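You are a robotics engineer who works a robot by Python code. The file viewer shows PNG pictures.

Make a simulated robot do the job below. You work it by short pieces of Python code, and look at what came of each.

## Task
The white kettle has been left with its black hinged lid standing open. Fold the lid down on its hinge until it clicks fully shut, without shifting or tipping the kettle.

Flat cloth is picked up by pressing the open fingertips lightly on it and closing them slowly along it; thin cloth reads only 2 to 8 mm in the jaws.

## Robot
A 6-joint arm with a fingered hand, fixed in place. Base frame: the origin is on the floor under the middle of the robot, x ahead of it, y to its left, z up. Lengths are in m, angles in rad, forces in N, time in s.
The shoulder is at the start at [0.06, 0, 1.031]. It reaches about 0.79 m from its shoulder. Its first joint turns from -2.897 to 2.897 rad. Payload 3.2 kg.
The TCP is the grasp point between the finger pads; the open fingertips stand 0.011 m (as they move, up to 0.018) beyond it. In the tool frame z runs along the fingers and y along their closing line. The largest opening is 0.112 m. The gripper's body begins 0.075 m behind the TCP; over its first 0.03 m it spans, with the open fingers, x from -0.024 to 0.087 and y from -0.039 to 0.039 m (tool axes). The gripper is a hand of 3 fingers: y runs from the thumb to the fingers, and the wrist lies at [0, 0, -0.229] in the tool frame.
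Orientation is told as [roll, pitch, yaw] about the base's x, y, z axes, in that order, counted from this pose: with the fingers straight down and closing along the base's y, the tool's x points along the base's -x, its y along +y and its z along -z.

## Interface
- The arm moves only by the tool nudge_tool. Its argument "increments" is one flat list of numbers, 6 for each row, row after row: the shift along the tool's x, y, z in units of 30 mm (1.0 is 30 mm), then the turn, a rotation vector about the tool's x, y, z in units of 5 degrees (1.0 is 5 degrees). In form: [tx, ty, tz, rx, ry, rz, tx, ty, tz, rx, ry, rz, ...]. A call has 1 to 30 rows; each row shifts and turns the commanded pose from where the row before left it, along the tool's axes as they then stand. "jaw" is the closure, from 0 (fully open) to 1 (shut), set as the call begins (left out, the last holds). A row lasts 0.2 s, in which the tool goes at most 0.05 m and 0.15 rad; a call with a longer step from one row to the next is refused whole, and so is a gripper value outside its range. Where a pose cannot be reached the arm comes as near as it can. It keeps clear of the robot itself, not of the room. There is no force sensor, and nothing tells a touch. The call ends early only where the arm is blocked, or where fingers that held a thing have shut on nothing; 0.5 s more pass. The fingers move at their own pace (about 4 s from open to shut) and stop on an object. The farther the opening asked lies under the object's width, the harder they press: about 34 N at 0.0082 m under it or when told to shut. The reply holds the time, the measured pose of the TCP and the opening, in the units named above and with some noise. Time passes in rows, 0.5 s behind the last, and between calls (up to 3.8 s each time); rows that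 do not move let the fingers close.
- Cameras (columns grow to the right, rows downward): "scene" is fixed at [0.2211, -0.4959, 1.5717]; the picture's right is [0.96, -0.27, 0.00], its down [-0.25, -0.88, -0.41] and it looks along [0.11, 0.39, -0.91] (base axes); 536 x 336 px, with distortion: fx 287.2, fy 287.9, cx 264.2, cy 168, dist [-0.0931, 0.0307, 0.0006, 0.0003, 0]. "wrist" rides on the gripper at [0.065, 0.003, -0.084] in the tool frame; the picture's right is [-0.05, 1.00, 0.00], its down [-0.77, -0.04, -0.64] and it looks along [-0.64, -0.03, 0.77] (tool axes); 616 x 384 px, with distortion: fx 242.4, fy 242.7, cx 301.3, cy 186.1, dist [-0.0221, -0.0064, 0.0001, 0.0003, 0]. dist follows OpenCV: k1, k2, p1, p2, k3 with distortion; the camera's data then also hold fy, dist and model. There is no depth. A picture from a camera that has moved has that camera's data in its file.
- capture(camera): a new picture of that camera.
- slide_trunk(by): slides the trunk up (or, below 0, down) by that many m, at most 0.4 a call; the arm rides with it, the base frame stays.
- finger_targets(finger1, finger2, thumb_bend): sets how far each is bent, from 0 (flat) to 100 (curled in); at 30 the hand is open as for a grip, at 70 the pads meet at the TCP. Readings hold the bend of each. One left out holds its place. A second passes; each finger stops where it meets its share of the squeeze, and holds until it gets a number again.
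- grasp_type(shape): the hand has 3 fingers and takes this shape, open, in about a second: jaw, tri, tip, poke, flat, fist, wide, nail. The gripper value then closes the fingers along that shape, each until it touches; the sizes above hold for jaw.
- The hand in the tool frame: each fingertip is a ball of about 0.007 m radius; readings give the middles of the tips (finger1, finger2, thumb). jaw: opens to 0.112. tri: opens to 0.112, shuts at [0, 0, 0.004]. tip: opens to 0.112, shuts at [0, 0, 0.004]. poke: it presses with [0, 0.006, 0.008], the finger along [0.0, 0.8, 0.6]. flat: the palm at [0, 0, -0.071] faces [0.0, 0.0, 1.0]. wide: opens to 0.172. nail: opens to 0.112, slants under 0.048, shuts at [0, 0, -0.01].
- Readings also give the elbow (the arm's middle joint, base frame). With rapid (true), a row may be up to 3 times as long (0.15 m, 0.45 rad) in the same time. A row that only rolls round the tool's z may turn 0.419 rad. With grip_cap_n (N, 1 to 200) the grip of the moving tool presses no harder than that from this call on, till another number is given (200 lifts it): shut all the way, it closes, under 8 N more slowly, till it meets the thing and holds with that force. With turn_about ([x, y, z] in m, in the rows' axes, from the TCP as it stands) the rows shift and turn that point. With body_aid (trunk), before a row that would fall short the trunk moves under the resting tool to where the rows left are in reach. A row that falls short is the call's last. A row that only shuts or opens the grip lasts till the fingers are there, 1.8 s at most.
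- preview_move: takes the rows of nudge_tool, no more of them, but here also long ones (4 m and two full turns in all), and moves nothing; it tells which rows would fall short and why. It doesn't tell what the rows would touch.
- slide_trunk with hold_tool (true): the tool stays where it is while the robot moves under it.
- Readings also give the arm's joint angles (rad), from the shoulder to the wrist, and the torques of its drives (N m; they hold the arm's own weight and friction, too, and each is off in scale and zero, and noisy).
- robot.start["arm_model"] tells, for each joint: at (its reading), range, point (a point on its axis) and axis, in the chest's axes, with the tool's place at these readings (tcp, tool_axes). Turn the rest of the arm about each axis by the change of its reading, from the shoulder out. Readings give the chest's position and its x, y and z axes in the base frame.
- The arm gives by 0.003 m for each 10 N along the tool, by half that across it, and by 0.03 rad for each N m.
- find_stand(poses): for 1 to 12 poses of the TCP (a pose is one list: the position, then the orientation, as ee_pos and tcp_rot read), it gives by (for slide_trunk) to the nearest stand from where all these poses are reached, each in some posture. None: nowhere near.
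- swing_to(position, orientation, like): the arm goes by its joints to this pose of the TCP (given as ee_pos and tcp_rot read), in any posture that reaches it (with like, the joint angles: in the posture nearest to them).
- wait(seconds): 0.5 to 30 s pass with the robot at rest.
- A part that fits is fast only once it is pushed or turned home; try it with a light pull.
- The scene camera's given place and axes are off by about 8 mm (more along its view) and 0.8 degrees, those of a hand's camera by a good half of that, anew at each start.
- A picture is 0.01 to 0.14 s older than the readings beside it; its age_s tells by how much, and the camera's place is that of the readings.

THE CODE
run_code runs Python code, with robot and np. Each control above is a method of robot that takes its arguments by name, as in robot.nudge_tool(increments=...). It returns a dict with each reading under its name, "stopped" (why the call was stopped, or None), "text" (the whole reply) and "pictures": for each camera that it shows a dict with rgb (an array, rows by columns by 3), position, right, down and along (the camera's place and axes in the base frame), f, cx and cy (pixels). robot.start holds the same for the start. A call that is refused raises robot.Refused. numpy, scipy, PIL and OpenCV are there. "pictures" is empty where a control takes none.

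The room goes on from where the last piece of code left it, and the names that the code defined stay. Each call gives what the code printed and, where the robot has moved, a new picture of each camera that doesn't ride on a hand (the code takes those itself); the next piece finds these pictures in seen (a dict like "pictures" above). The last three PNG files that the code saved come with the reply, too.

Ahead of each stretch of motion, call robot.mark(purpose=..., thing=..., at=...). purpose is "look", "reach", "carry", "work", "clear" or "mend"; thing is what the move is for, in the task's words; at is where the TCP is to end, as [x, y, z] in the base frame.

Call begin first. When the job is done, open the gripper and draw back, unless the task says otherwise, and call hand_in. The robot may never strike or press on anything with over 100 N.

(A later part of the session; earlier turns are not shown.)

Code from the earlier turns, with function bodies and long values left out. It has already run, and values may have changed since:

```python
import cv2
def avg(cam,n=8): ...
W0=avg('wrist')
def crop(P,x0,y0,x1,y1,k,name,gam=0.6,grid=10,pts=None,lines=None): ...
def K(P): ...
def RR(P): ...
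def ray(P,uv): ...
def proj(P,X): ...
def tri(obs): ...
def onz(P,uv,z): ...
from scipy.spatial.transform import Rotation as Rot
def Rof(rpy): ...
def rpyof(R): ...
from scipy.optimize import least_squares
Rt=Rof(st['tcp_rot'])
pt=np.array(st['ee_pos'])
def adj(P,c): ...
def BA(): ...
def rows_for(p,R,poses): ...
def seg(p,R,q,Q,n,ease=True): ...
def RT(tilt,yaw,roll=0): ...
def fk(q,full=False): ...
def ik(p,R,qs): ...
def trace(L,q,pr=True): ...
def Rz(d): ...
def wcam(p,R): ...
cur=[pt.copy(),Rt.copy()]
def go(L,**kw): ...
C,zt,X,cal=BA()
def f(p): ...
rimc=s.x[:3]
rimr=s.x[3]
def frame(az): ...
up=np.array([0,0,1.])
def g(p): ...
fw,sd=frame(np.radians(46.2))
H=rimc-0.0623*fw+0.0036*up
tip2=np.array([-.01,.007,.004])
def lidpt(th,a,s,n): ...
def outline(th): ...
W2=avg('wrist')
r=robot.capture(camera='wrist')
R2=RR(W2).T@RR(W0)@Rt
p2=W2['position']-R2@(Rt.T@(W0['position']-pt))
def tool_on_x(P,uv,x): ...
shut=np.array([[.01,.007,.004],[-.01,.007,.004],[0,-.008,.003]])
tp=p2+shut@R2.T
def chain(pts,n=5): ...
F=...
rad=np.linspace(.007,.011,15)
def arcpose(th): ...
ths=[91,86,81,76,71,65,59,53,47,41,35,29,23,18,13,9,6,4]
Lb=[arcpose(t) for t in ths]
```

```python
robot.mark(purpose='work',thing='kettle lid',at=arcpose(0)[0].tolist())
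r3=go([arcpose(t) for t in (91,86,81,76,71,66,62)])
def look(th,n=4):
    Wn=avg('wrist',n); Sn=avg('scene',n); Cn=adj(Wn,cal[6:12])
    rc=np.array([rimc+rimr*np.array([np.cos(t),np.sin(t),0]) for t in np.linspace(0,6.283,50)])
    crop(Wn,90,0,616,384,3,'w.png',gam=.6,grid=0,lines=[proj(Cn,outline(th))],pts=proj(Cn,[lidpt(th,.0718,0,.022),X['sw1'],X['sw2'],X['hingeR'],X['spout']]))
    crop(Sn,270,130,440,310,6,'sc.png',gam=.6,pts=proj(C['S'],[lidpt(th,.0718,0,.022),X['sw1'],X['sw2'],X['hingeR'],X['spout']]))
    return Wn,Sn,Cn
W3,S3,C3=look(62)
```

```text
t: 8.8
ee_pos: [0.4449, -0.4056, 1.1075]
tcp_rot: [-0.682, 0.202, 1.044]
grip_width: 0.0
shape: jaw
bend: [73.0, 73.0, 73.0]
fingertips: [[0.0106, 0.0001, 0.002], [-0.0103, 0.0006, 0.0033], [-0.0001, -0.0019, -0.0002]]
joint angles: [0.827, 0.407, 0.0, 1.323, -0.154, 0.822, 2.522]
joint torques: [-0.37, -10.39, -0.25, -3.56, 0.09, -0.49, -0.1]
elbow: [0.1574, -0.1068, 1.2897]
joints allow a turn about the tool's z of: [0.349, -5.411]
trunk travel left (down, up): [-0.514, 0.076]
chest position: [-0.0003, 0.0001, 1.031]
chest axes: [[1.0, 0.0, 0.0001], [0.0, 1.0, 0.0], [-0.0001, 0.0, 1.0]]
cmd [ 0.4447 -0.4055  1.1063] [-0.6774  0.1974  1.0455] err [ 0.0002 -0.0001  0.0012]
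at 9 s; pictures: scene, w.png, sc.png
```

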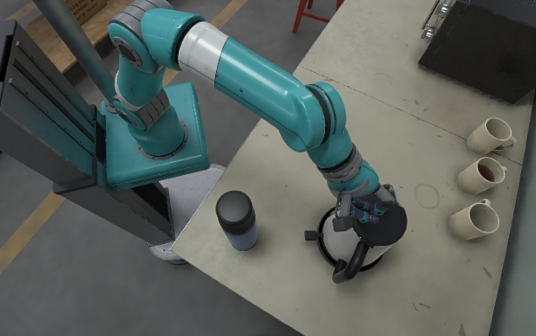

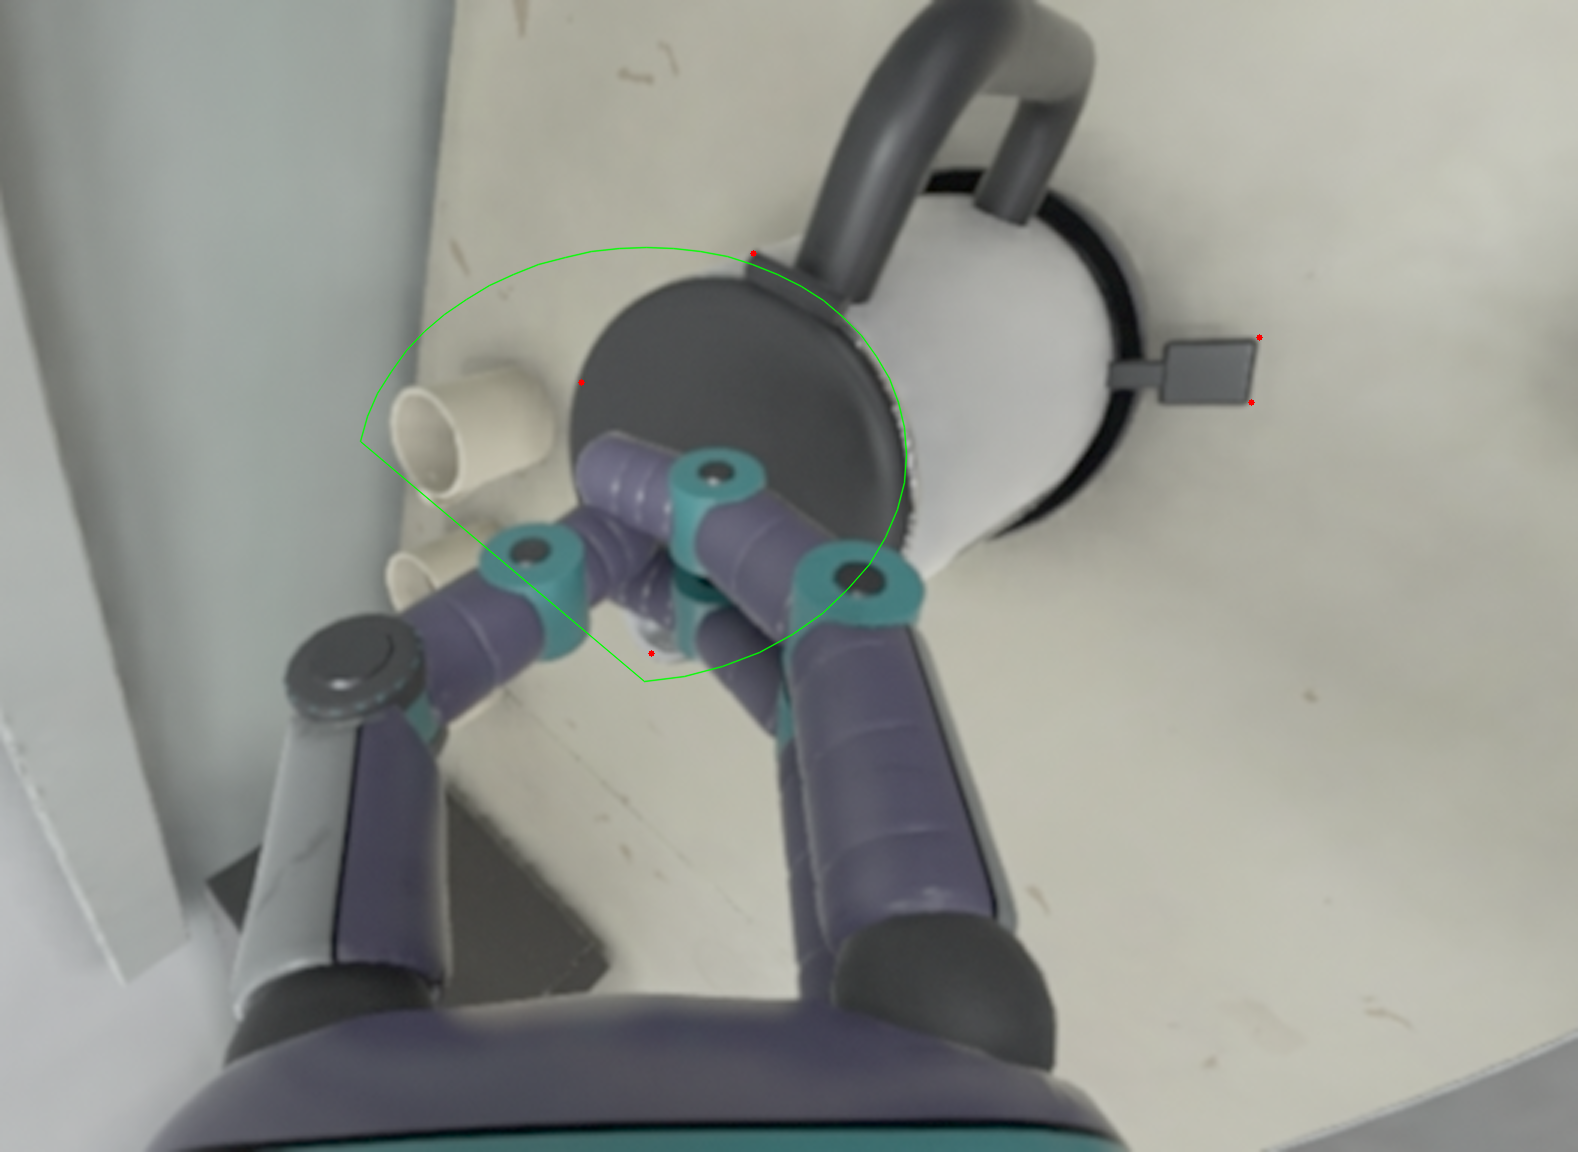

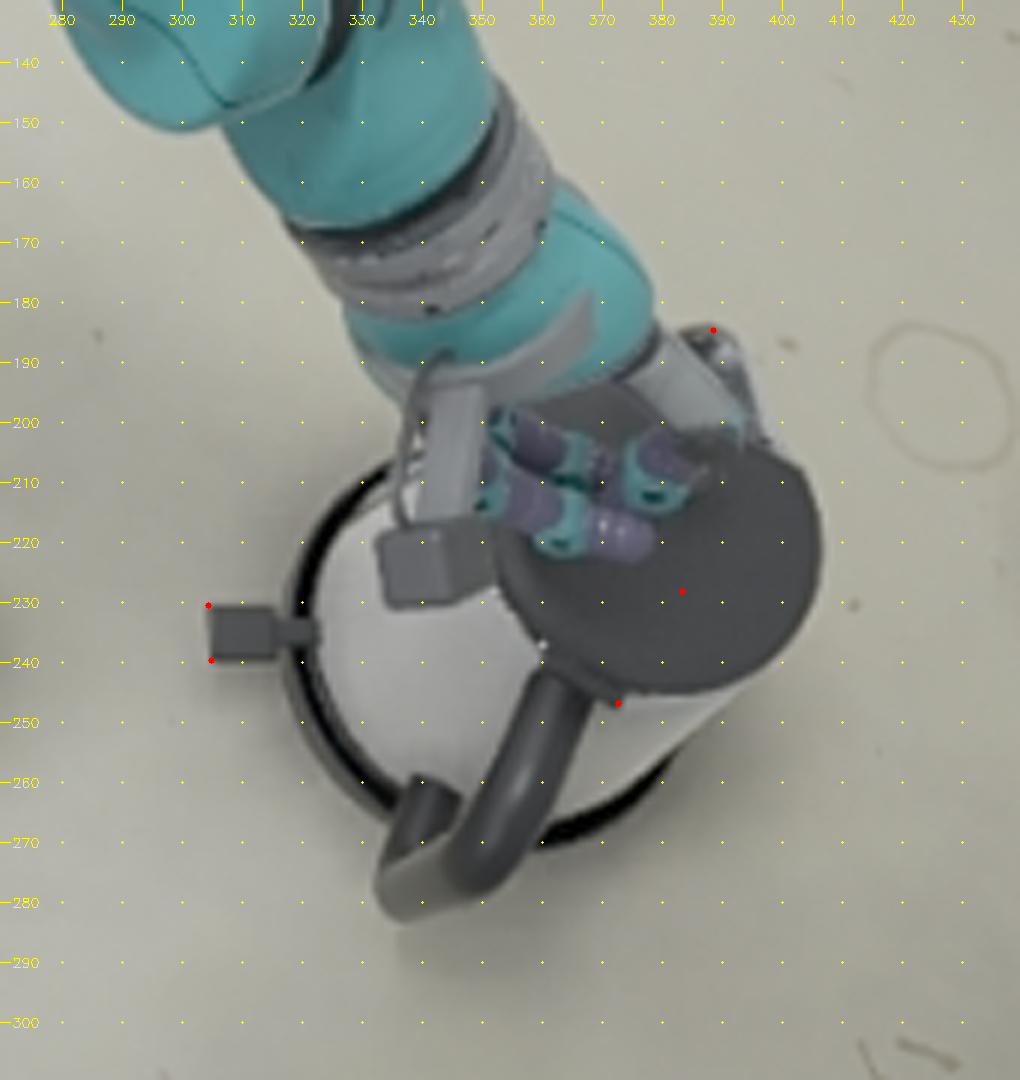

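```python
W3=avg('wrist'); S3=avg('scene'); C3=adj(W3,cal[6:12])
crop(S3,340,175,420,255,13,'sc.png',gam=.5,grid=10,pts=proj(C['S'],[lidpt(t,.0718,0,.022) for t in (0,5,10)]+[lidpt(t,.102,.039,.001) for t in (0,5,10)]))
crop(W3,265,70,415,230,7,'w.png',gam=.5,grid=10,pts=proj(C3,[lidpt(t,.0718,0,.022) for t in (0,5,10)]))
```

```text
at 9 s; pictures: sc.png, w.png
```

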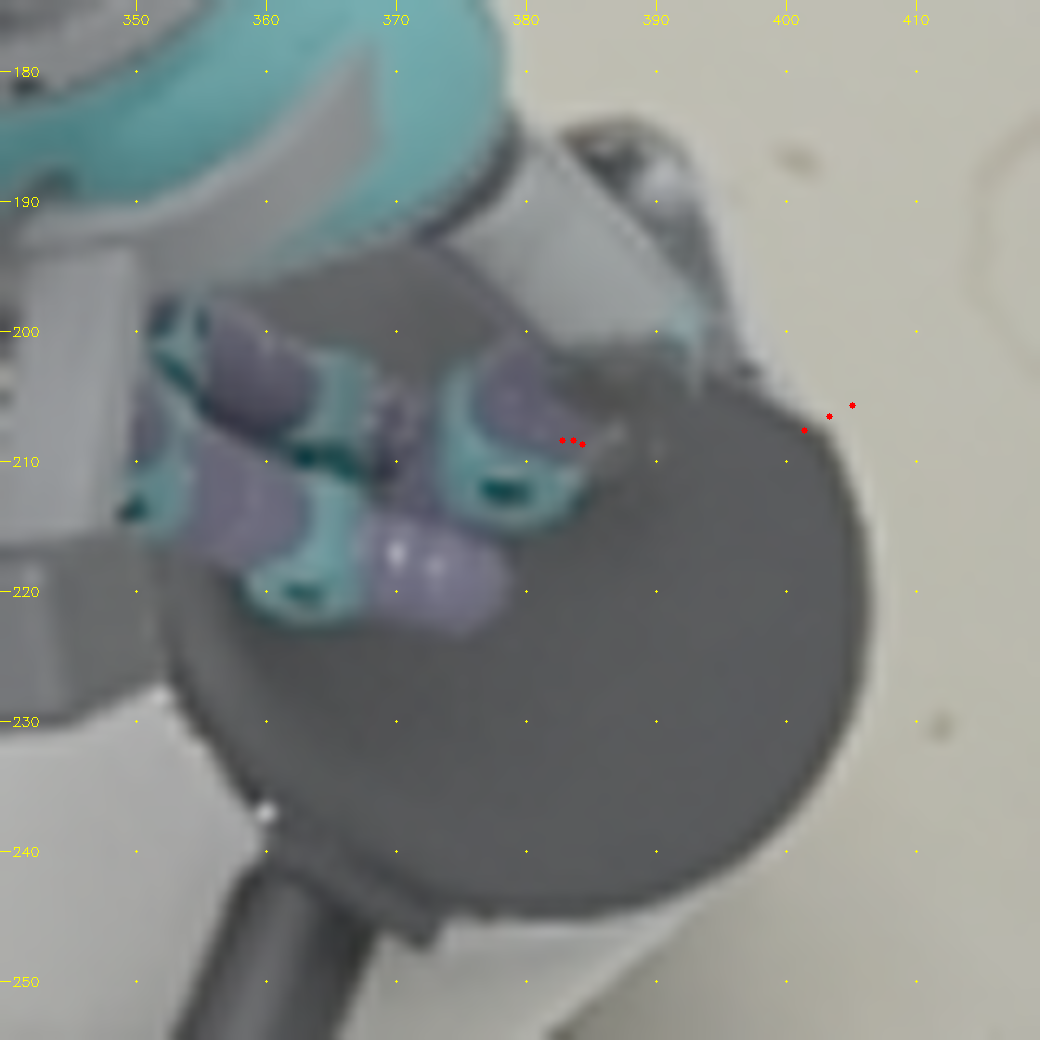

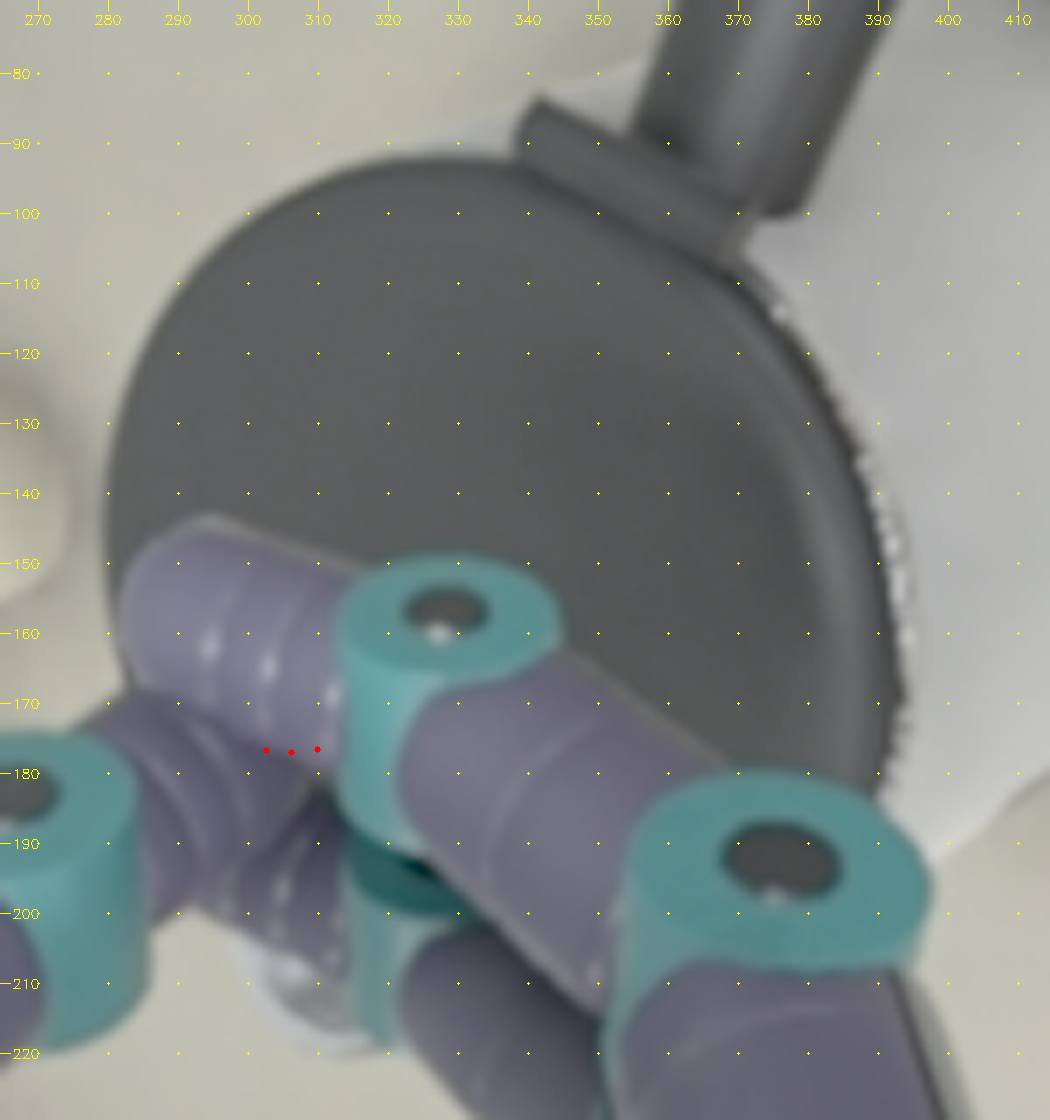

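```python
tip2=np.array([-.0103,.0004,.003])
Rp=RT(27,-43.8)@Rz(-111)
pp=lidpt(0,.087,-.033,.0115)-Rp@tip2
p0,Rs=cur; rv=Rot.from_matrix(Rs.T@Rp).as_rotvec()
pe=pp+[0,0,.014]; pm=np.array([pe[0],pe[1],1.085]); L=[]
for t in (.08,.19,.32,.46,.6,.74,.88,1):
    L.append(((1-t)**2*p0+2*t*(1-t)*pm+t*t*pe,Rs@Rot.from_rotvec(rv*min(1,t/.88)).as_matrix()))
L+=[(pp+[0,0,d],Rp) for d in (.008,.004,.001,-.001)]
robot.mark(purpose='work',thing='kettle lid',at=(pp-[0,0,.004]).tolist())
r4=go(L)
W4,S4,C4=look(0,8)
def edge(S):
    g=S['rgb'].mean(2); o=[]
    for v in (210,213,216,220,225,230):
        row=g[v,398:412]; lo=row[0]; hi=row[-2]; o.append(398+np.sum(np.clip((hi-row)/(hi-lo),0,1))-.5)
    return np.round(o,2)
print(edge(S3),edge(S4))
```

```text
t: 11.7
ee_pos: [0.4804, -0.362, 1.0338]
tcp_rot: [-0.446, 0.163, 1.135]
grip_width: 0.0372
shape: jaw
bend: [71.0, 72.0, 45.0]
fingertips: [[0.0098, 0.0025, 0.0055], [-0.0102, 0.0026, 0.0038], [0.0003, -0.0263, 0.0034]]
joint angles: [0.7, 0.576, 0.0, 1.215, -0.311, 1.028, 2.58]
joint torques: [0.3, -12.11, -0.4, -3.66, -0.24, -0.78, -0.01]
elbow: [0.2081, -0.1211, 1.2596]
joints allow a turn about the tool's z of: [0.349, -5.585]
trunk travel left (down, up): [-0.514, 0.076]
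chest position: [-0.0003, 0.0006, 1.031]
chest axes: [[1.0, 0.0002, 0.0001], [-0.0002, 1.0, -0.0005], [-0.0001, 0.0005, 1.0]]
cmd [ 0.4806 -0.3637  1.0311] [-0.444   0.1634  1.1359] err [-0.0002  0.0017  0.0027]
[404.39 405.37 406.2  406.65 406.22 405.2 ] [405.58 406.84 407.51 408.04 407.8  406.93]
at 12 s; pictures: scene, w.png, sc.png
```

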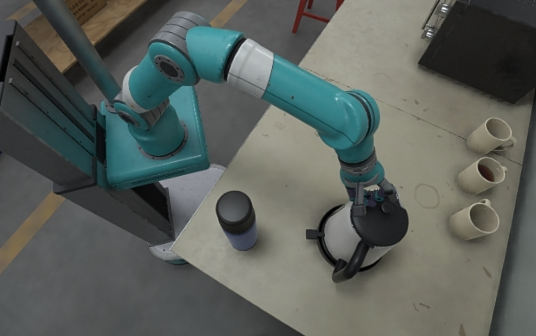

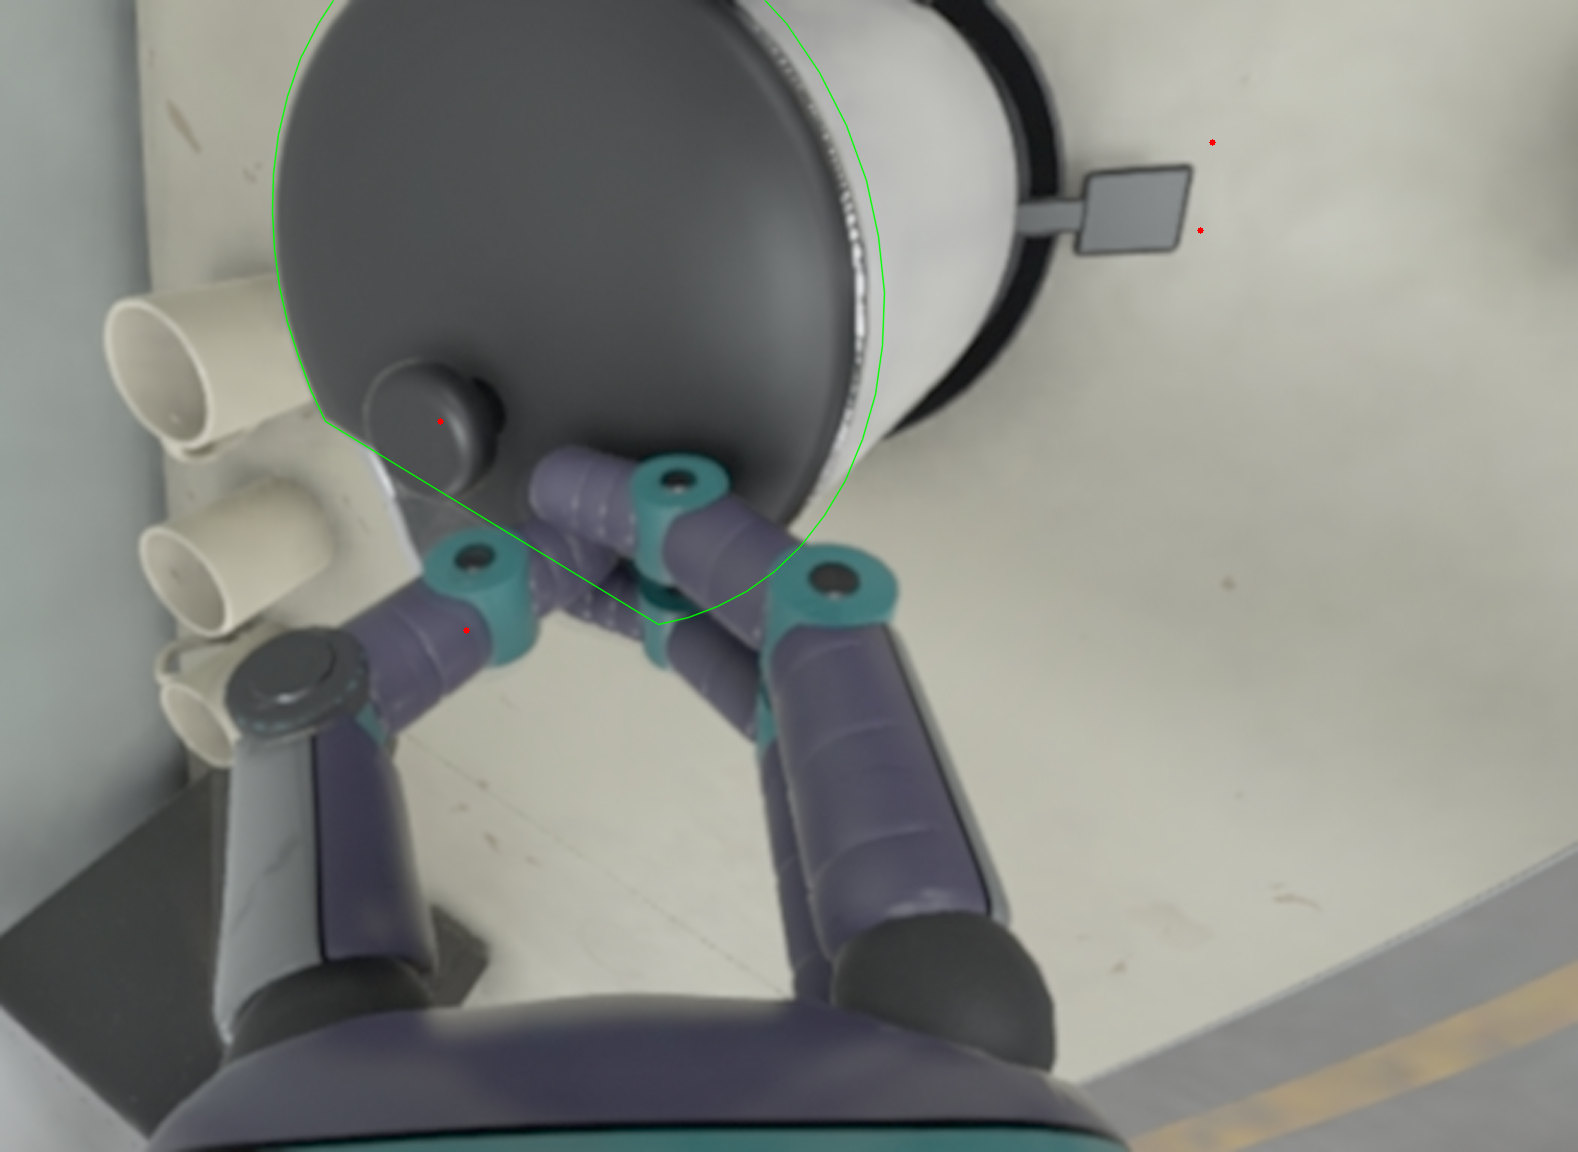

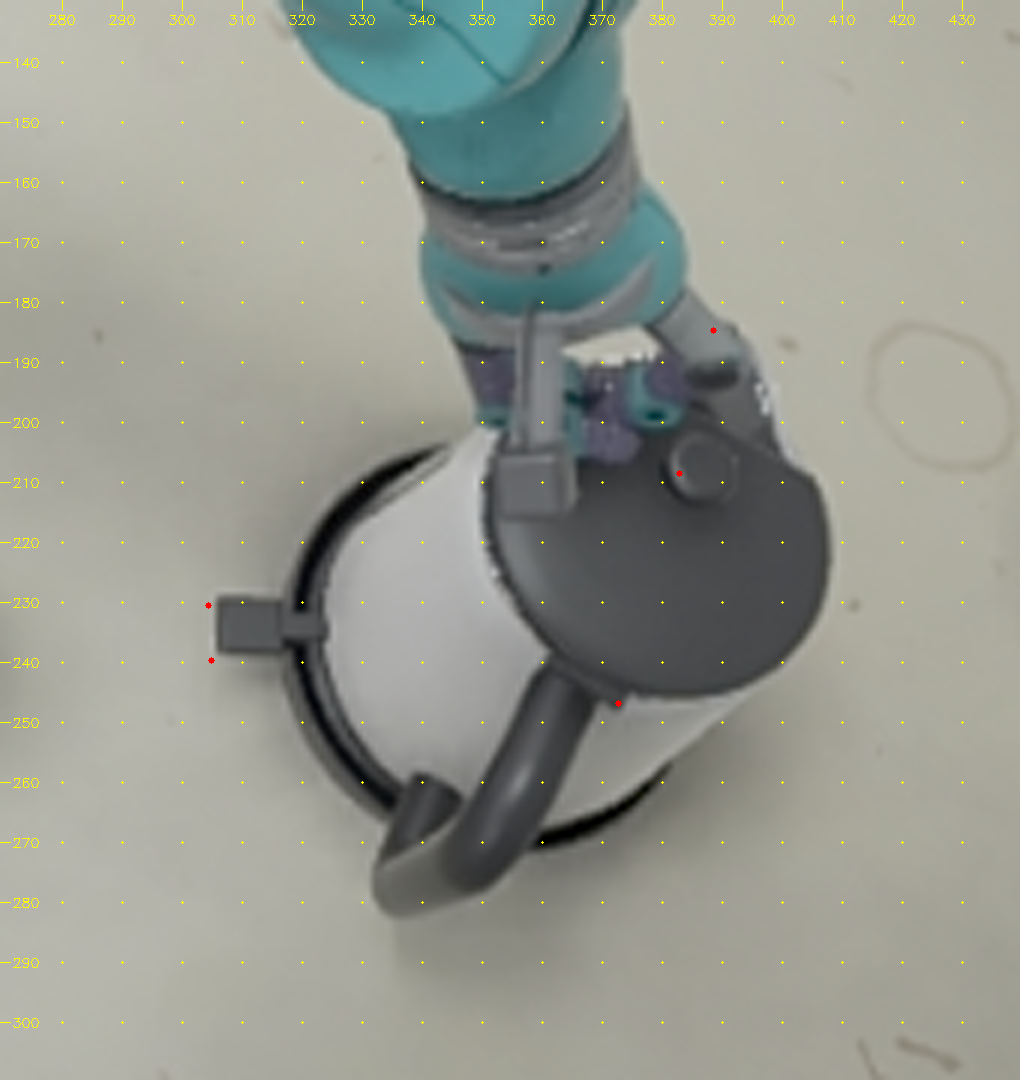

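```python
r5=robot.wait(seconds=0.5); print(r5['text'])
W5=avg('wrist'); S5=avg('scene'); C5=adj(W5,cal[6:12]); print(edge(S5))
def tcp_of(Wn):
    R=RR(Wn).T@RR(W0)@Rt; return Wn['position']-R@(Rt.T@(W0['position']-pt)),R
print(tcp_of(W3)[0],tcp_of(W4)[0],tcp_of(W5)[0])
crop(W5,165,0,405,240,5,'w.png',gam=.5,grid=10)
crop(S5,295,175,425,295,9,'sc.png')
```

```text
t: 12.8
ee_pos: [0.4803, -0.3623, 1.0339]
tcp_rot: [-0.446, 0.163, 1.135]
grip_width: 0.0116
shape: jaw
bend: [72.0, 72.0, 58.0]
fingertips: [[0.0098, 0.0025, 0.0055], [-0.0101, 0.0018, 0.0041], [-0.0003, -0.0264, 0.0047]]
joint angles: [0.702, 0.576, 0.0, 1.215, -0.311, 1.028, 2.58]
joint torques: [0.32, -11.94, -0.4, -3.97, -0.33, -0.98, 0.08]
elbow: [0.2081, -0.1211, 1.2596]
trunk travel left (down, up): [-0.514, 0.076]
chest position: [-0.0003, 0.0005, 1.031]
chest axes: [[1.0, 0.0, 0.0001], [0.0, 1.0, -0.0004], [-0.0001, 0.0004, 1.0]]
[406.69 407.92 408.76 409.38 409.4  408.26]
[ 0.4437 -0.4047  1.1077] [ 0.4793 -0.3627  1.0313] [ 0.4805 -0.3627  1.0325]
at 13 s; pictures: scene, w.png, sc.png
```

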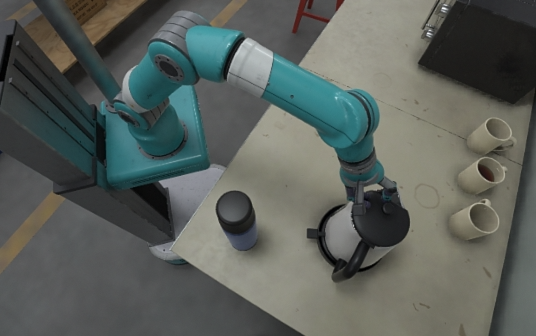

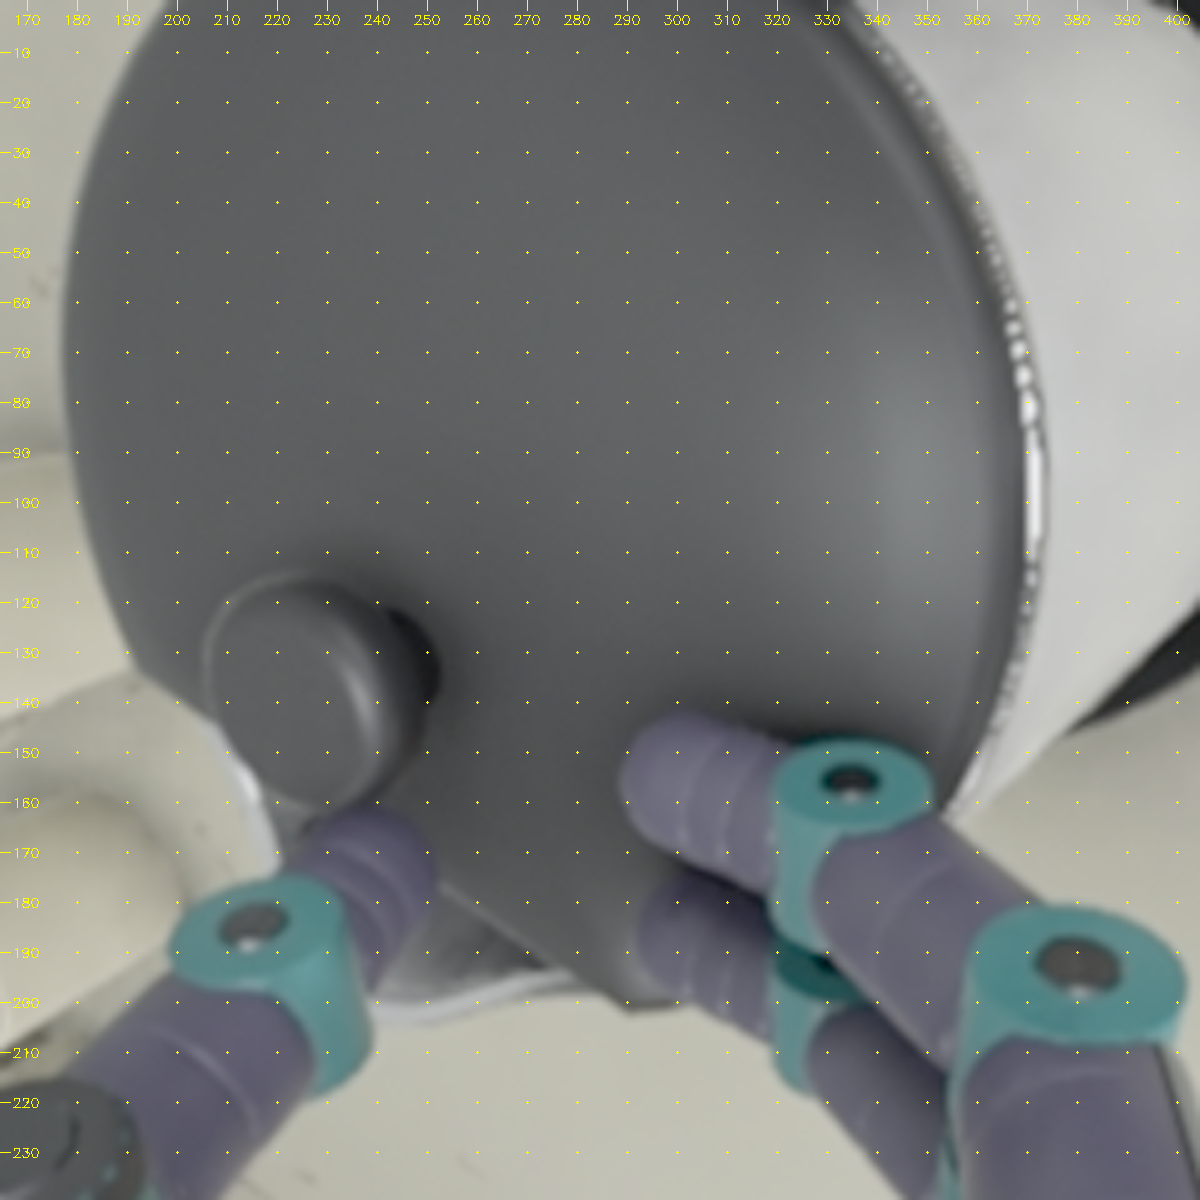

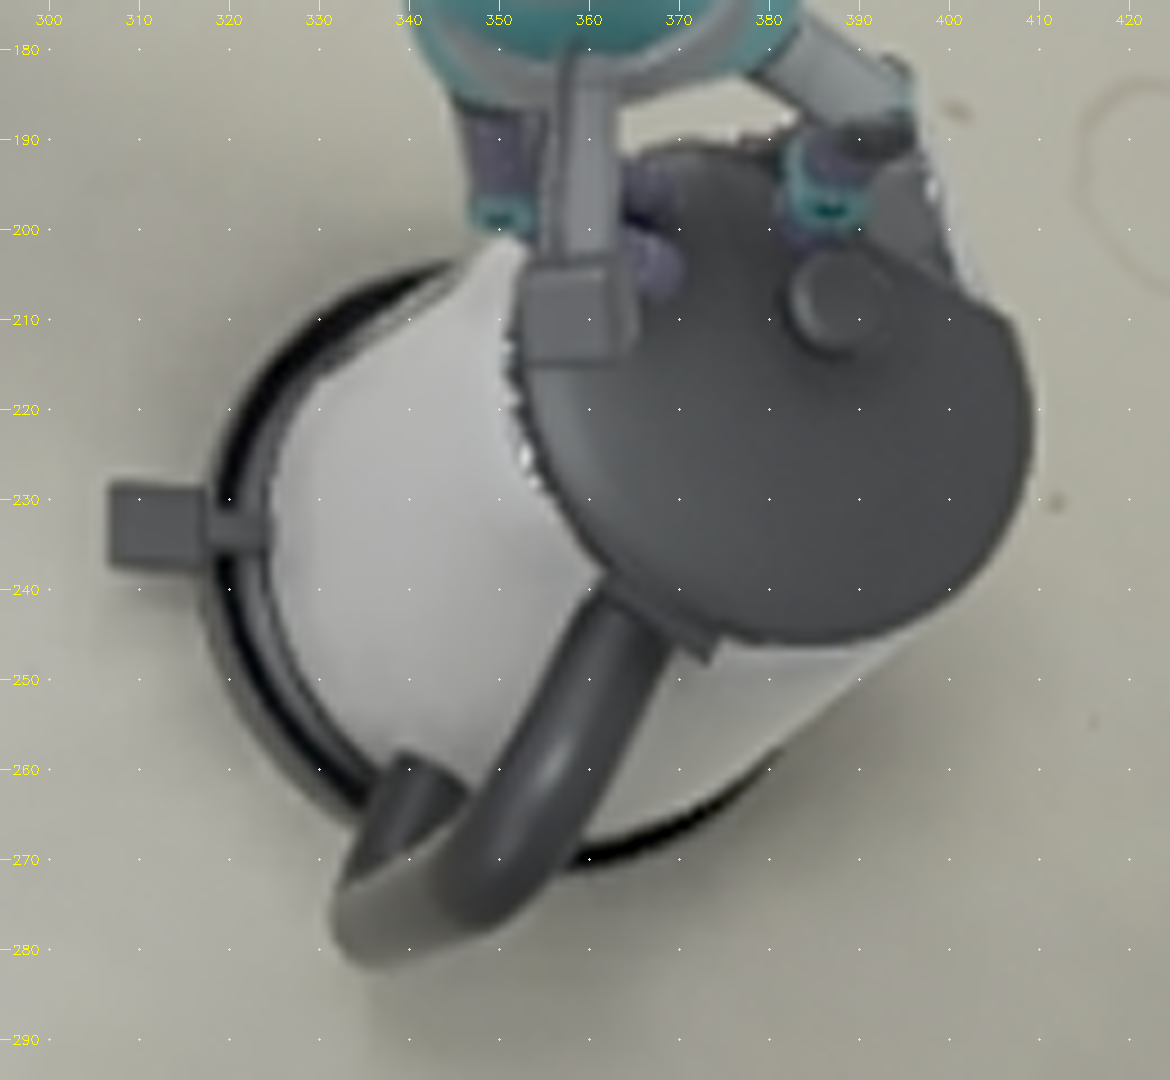

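```python
pl=cur[0]+[0,0,.035]
robot.mark(purpose='mend',thing='kettle lid',at=pl.tolist())
r6=go([(cur[0]+[0,0,.022],Rp),(pl,Rp)],jaw=0.78,grip_cap_n=1)
W6,S6,C6=look(0,8); print(edge(S6))
```

```text
t: 13.7
ee_pos: [0.4806, -0.3635, 1.0674]
tcp_rot: [-0.448, 0.163, 1.134]
grip_width: 0.0242
shape: jaw
bend: [61.0, 61.0, 61.0]
fingertips: [[0.0099, 0.0191, 0.0052], [-0.0099, 0.0195, 0.0037], [-0.0001, -0.0204, 0.0034]]
joint angles: [0.702, 0.572, 0.0, 1.089, -0.356, 1.182, 2.525]
joint torques: [-0.47, -11.24, -0.43, -3.63, -0.05, -0.36, -0.05]
elbow: [0.2048, -0.1226, 1.2615]
joints allow a turn about the tool's z of: [0.349, -5.411]
trunk travel left (down, up): [-0.514, 0.076]
chest position: [-0.0002, 0.0002, 1.031]
chest axes: [[1.0, -0.0002, 0.0], [0.0002, 1.0, 0.0], [0.0, 0.0, 1.0]]
cmd [ 0.4806 -0.3637  1.0661] [-0.444   0.1634  1.1359] err [0.     0.0002 0.0013]
[406.36 407.55 408.39 409.1  409.14 408.03]
at 14 s; pictures: scene, w.png, sc.png
```

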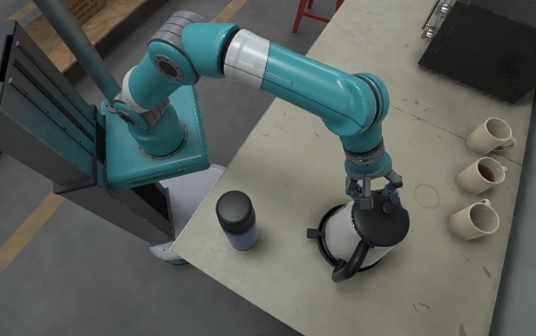

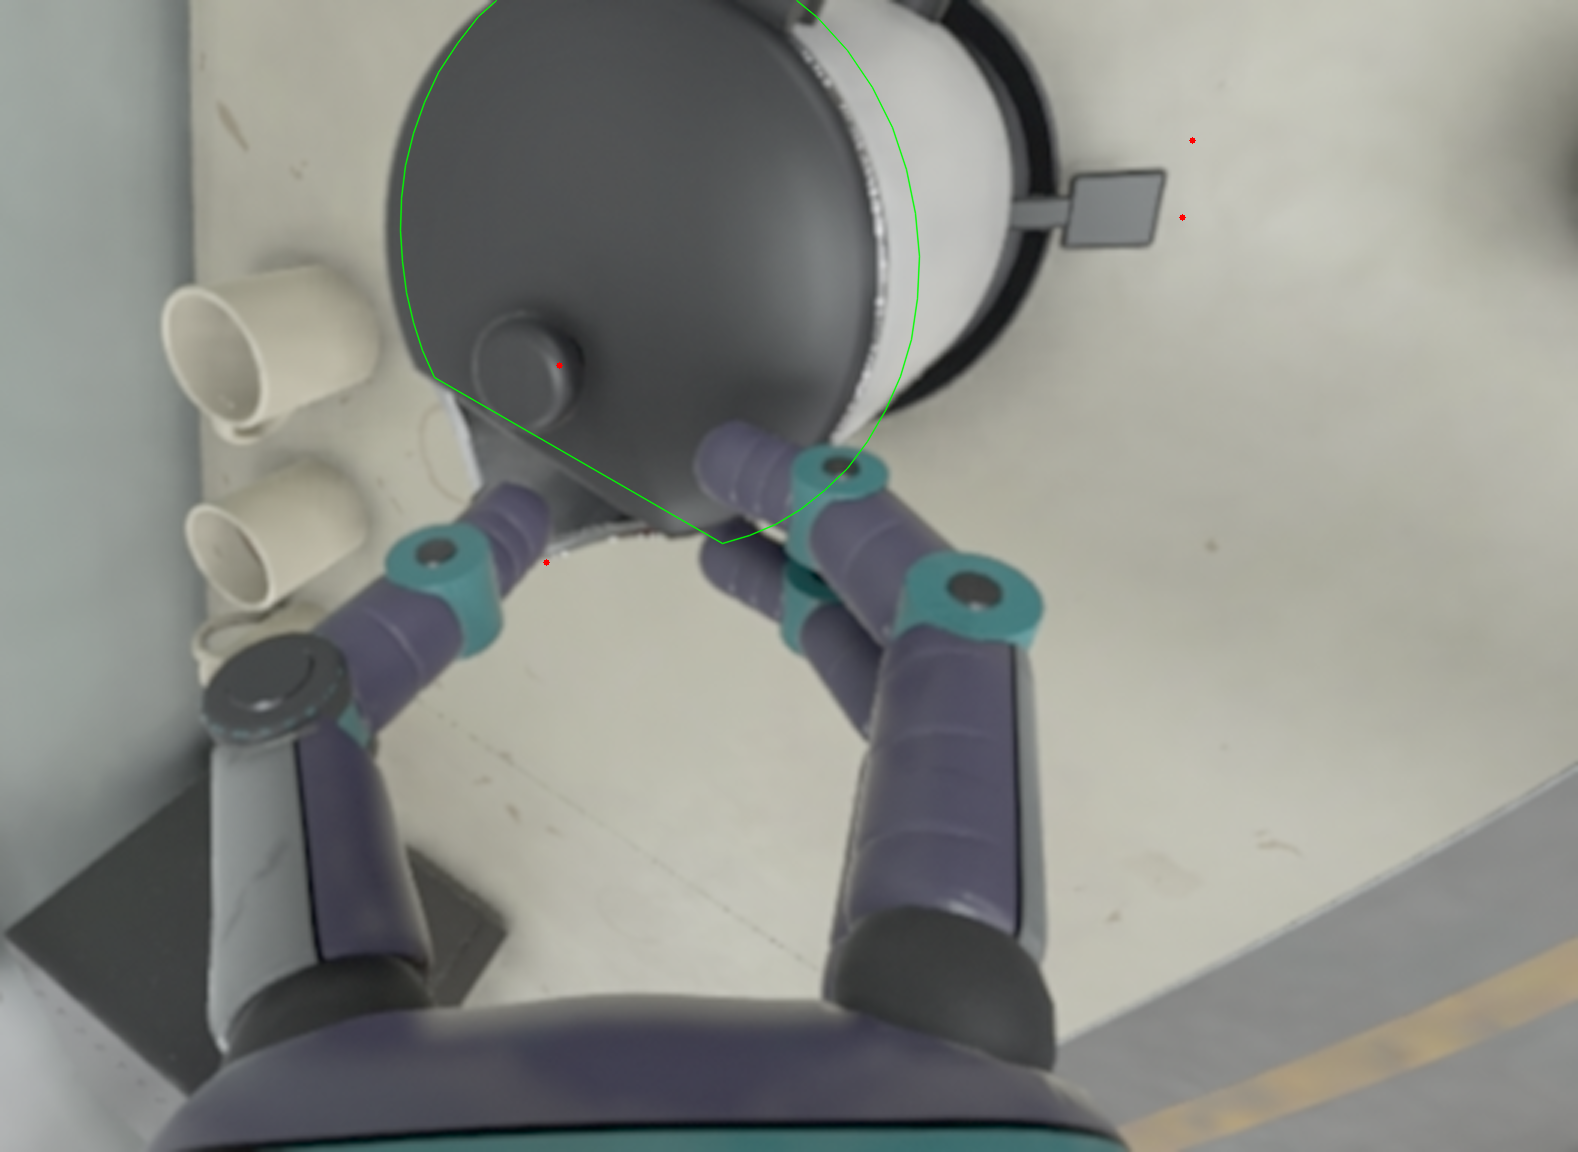

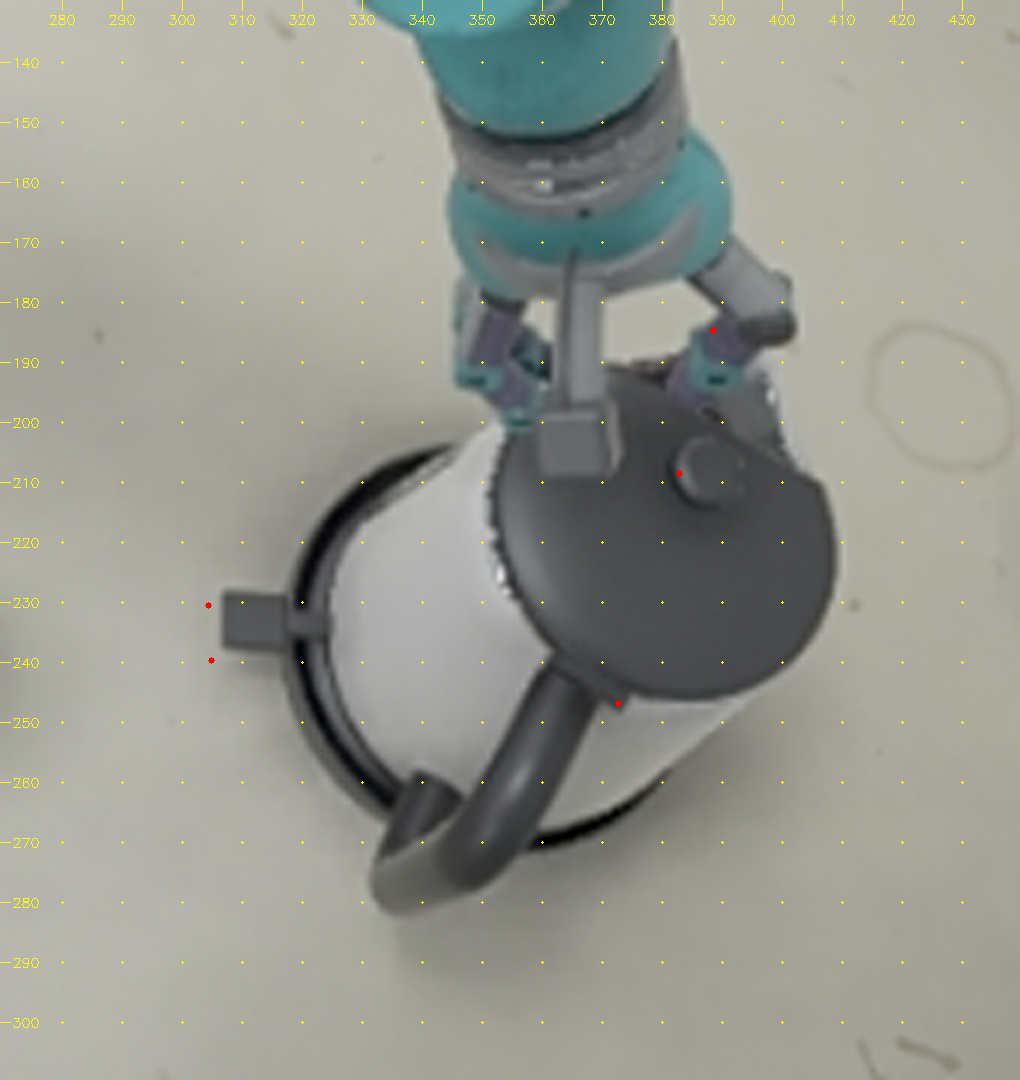

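```python
crop(W6,205,70,395,200,8,'w.png',gam=.5,grid=10)
crop(S6,340,175,420,255,13,'sc.png',gam=.5,grid=10)
print(tri([(C['S'],(306.8,237.8)),(C6,(478.2,56.7))]),X['sw1'])
print(tri([(C['S'],(306.7,228.2)),(C6,(473.5,81.3))]),X['sw2'])
print(onz(C['S'],(373,247.7),X['hingeR'][2]),X['hingeR'])
for n in ('m2','m4','m5','m8','m11','mug1','mug2'): print(n,proj(C6,X[n]),(proj(C6,X[n])[0]-[90,0]+.5)*3)
```

```text
(array([ 0.3781, -0.3709,  0.8315]), [array([-0.3, -0.5]), array([-0.6, -1.4])]) [ 0.3705 -0.3768  0.8396]
(array([ 0.3852, -0.3482,  0.8344]), [array([-0.2, -0.4]), array([-0.3, -0.9])]) [ 0.3761 -0.354   0.8405]
[ 0.4589 -0.4523  1.0161] [ 0.4589 -0.4504  1.0161]
m2 [[494.7518 180.3324]] [1215.7555  542.4973]
m4 [[515.8561 280.579 ]] [1279.0684  843.2369]
m5 [[260.7752 269.3861]] [513.8256 809.6584]
m8 [[461.7449 304.8172]] [1116.7348  915.9517]
m11 [[165.9605  40.1392]] [229.3815 121.9177]
mug1 [[159.331  117.5622]] [209.4931 354.1867]
mug2 [[165.366  184.2476]] [227.5981 554.2429]
at 14 s; pictures: w.png, sc.png
```

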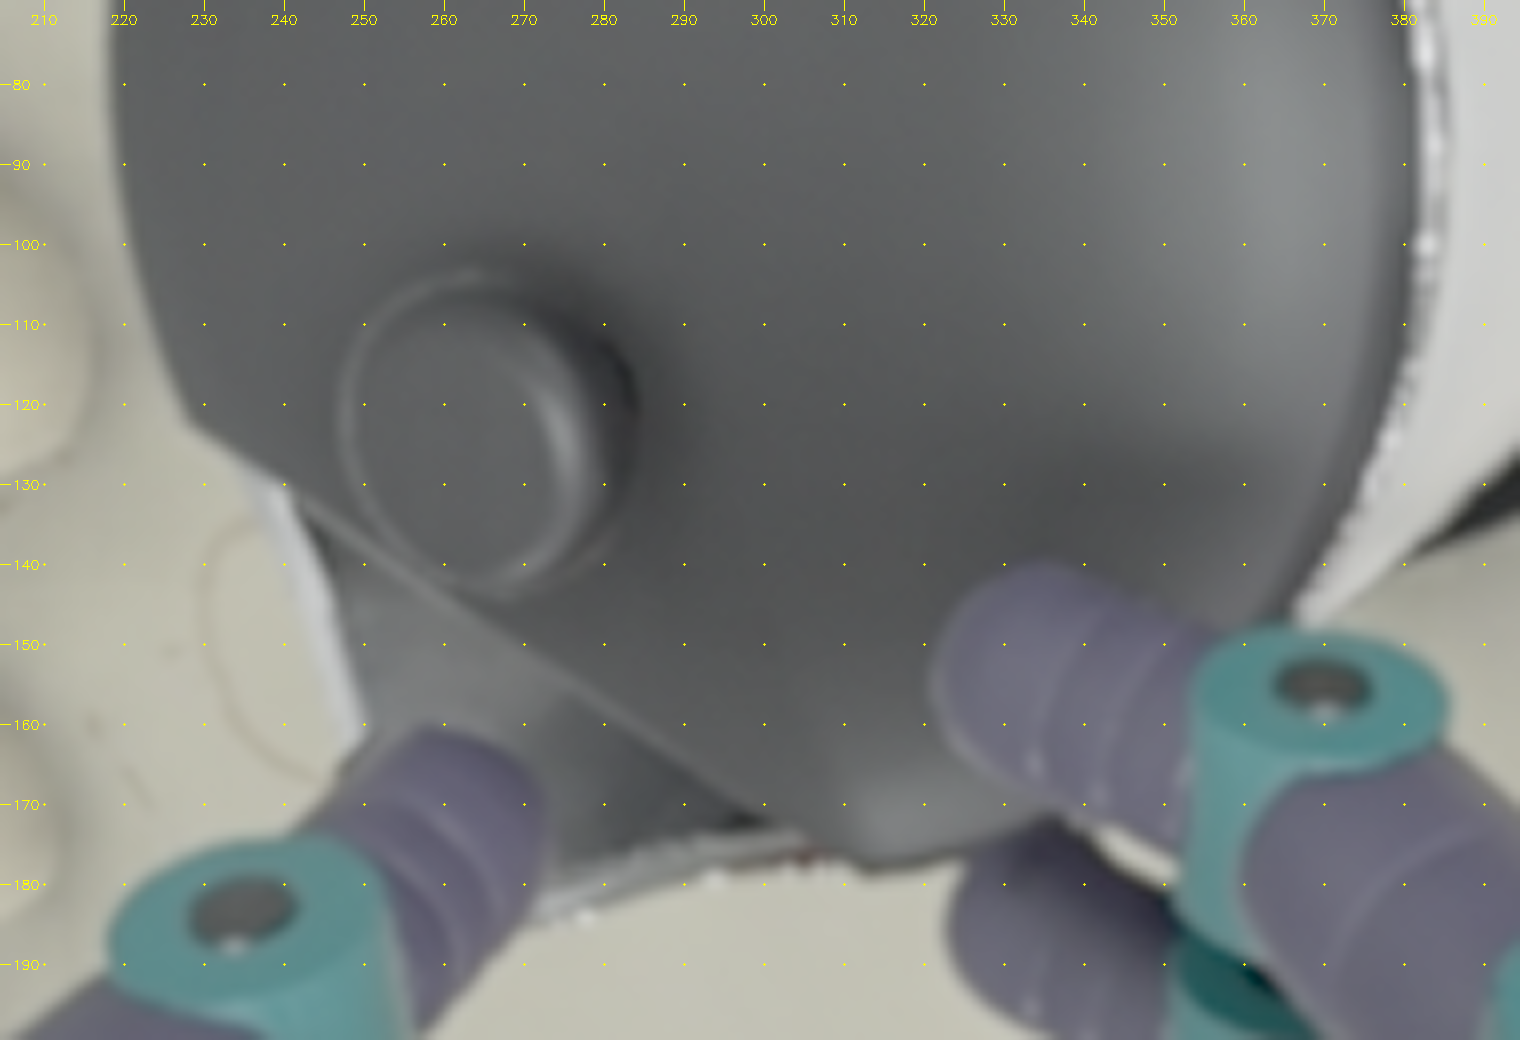

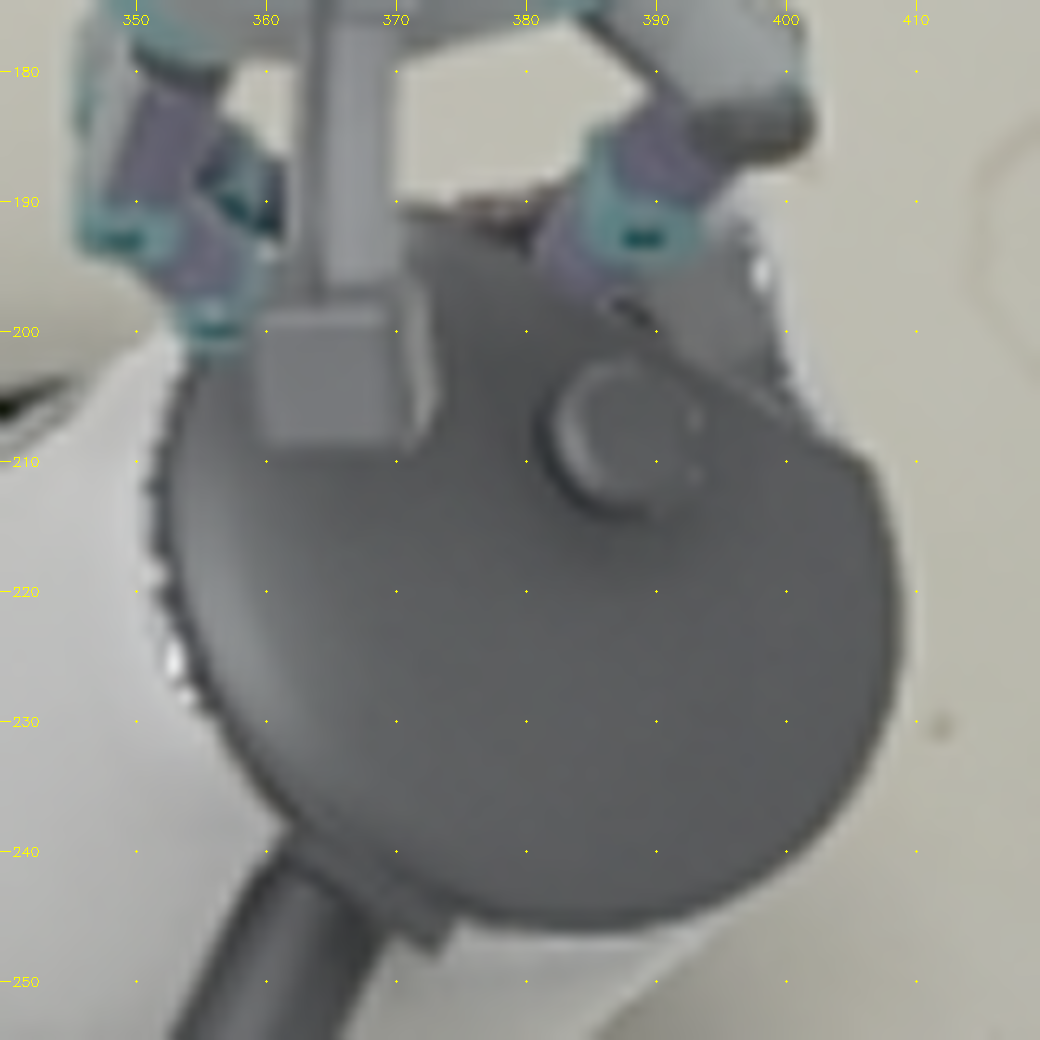

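```python
kt=tri([(C['S'],(388.5,207.7)),(C6,(261,123.5)),(C5,(221.5,138))]); print('knob top',kt)
cF=tri([(C['S'],(406.3,210)),(C6,(228,122.5)),(C5,(191.5,133))]); print('far',cF)
cN=tri([(C['S'],(373,191)),(C6,(312,179)),(C5,(290,202))]); print('near',cN)
# kettle's rigid shift from template matching in the fixed camera
def shift(A,B,x0,y0,x1,y1):
    k=10; a=cv2.resize(A['rgb'][y0:y1,x0:x1].mean(2).astype(np.float32),None,fx=k,fy=k,interpolation=cv2.INTER_CUBIC)
    b=cv2.resize(B['rgb'][y0-5:y1+5,x0-5:x1+5].mean(2).astype(np.float32),None,fx=k,fy=k,interpolation=cv2.INTER_CUBIC)
    m=cv2.matchTemplate(b,a,cv2.TM_CCOEFF_NORMED); l=cv2.minMaxLoc(m); return np.array(l[3])/k-5
def rigid(A,B):
    P=[];Q=[]
    for box,uv,z in (((301,227,312,243),(306,235),.84),((329,272,343,286),(335,280),.86),((343,262,362,282),(352,272),.98),((369,245,377,251),(372.5,246.7),1.016)):
        d=shift(A,B,*box); P.append(onz(C['S'],uv,z)[:2]); Q.append(onz(C['S'],np.array(uv)+d,z)[:2])
    P=np.array(P)-rimc[:2];Q=np.array(Q)-rimc[:2]
    s=least_squares(lambda p:(P@Rz(p[2])[:2,:2].T+p[:2]-Q).ravel(),[0,0,0],x_scale=[.001,.001,1],gtol=1e-14); print('shift',s.x,'res',s.fun); return s.x
T6=rigid(S3,S6)
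mv=lambda x,T:rimc+Rz(T[2])@(x-rimc)+[T[0],T[1],0]
print('far corner if lid unchanged',proj(C['S'],mv(onz(C['S'],(402.8,207.7),1.022),T6)))
for v,u in zip((210,213,216,220,225,230),edge(S3)):
    q=proj(C['S'],mv(onz(C['S'],(u,v),1.02),T6))[0]; print(q, np.interp(q[1],(210,213,216,220,225,230),edge(S6)))
```

```text
knob top (array([ 0.5102, -0.3914,  1.0378]), [array([-0.1,  0.3]), array([-0.8, -0.4]), array([0.8, 1.9])])
far (array([ 0.5559, -0.401 ,  1.0166]), [array([-0.1, -0.3]), array([-1.1, -1.2]), array([1. , 0.6])])
near (array([ 0.5022, -0.3441,  1.0196]), [array([-1. , -0.7]), array([-1.4, -1.8]), array([-1.6, -0.4])])
shift [ 0.0044 -0.0036 -3.7827] res [-0.0002  0.0002 -0.0006 -0.0001  0.0007  0.0002  0.0001 -0.0003]
far corner if lid unchanged [[406.2273 210.5064]]
[407.7018 212.9168] 407.51697931766415
[408.5023 215.9597] 408.3787262751949
[409.1509 218.9934] 408.9213251579218
[409.3508 222.9952] 409.12396191203106
[408.5955 227.9316] 408.4891944040607
[407.2428 232.8279] 408.03
at 14 s; pictures: none, as the robot has not moved
```

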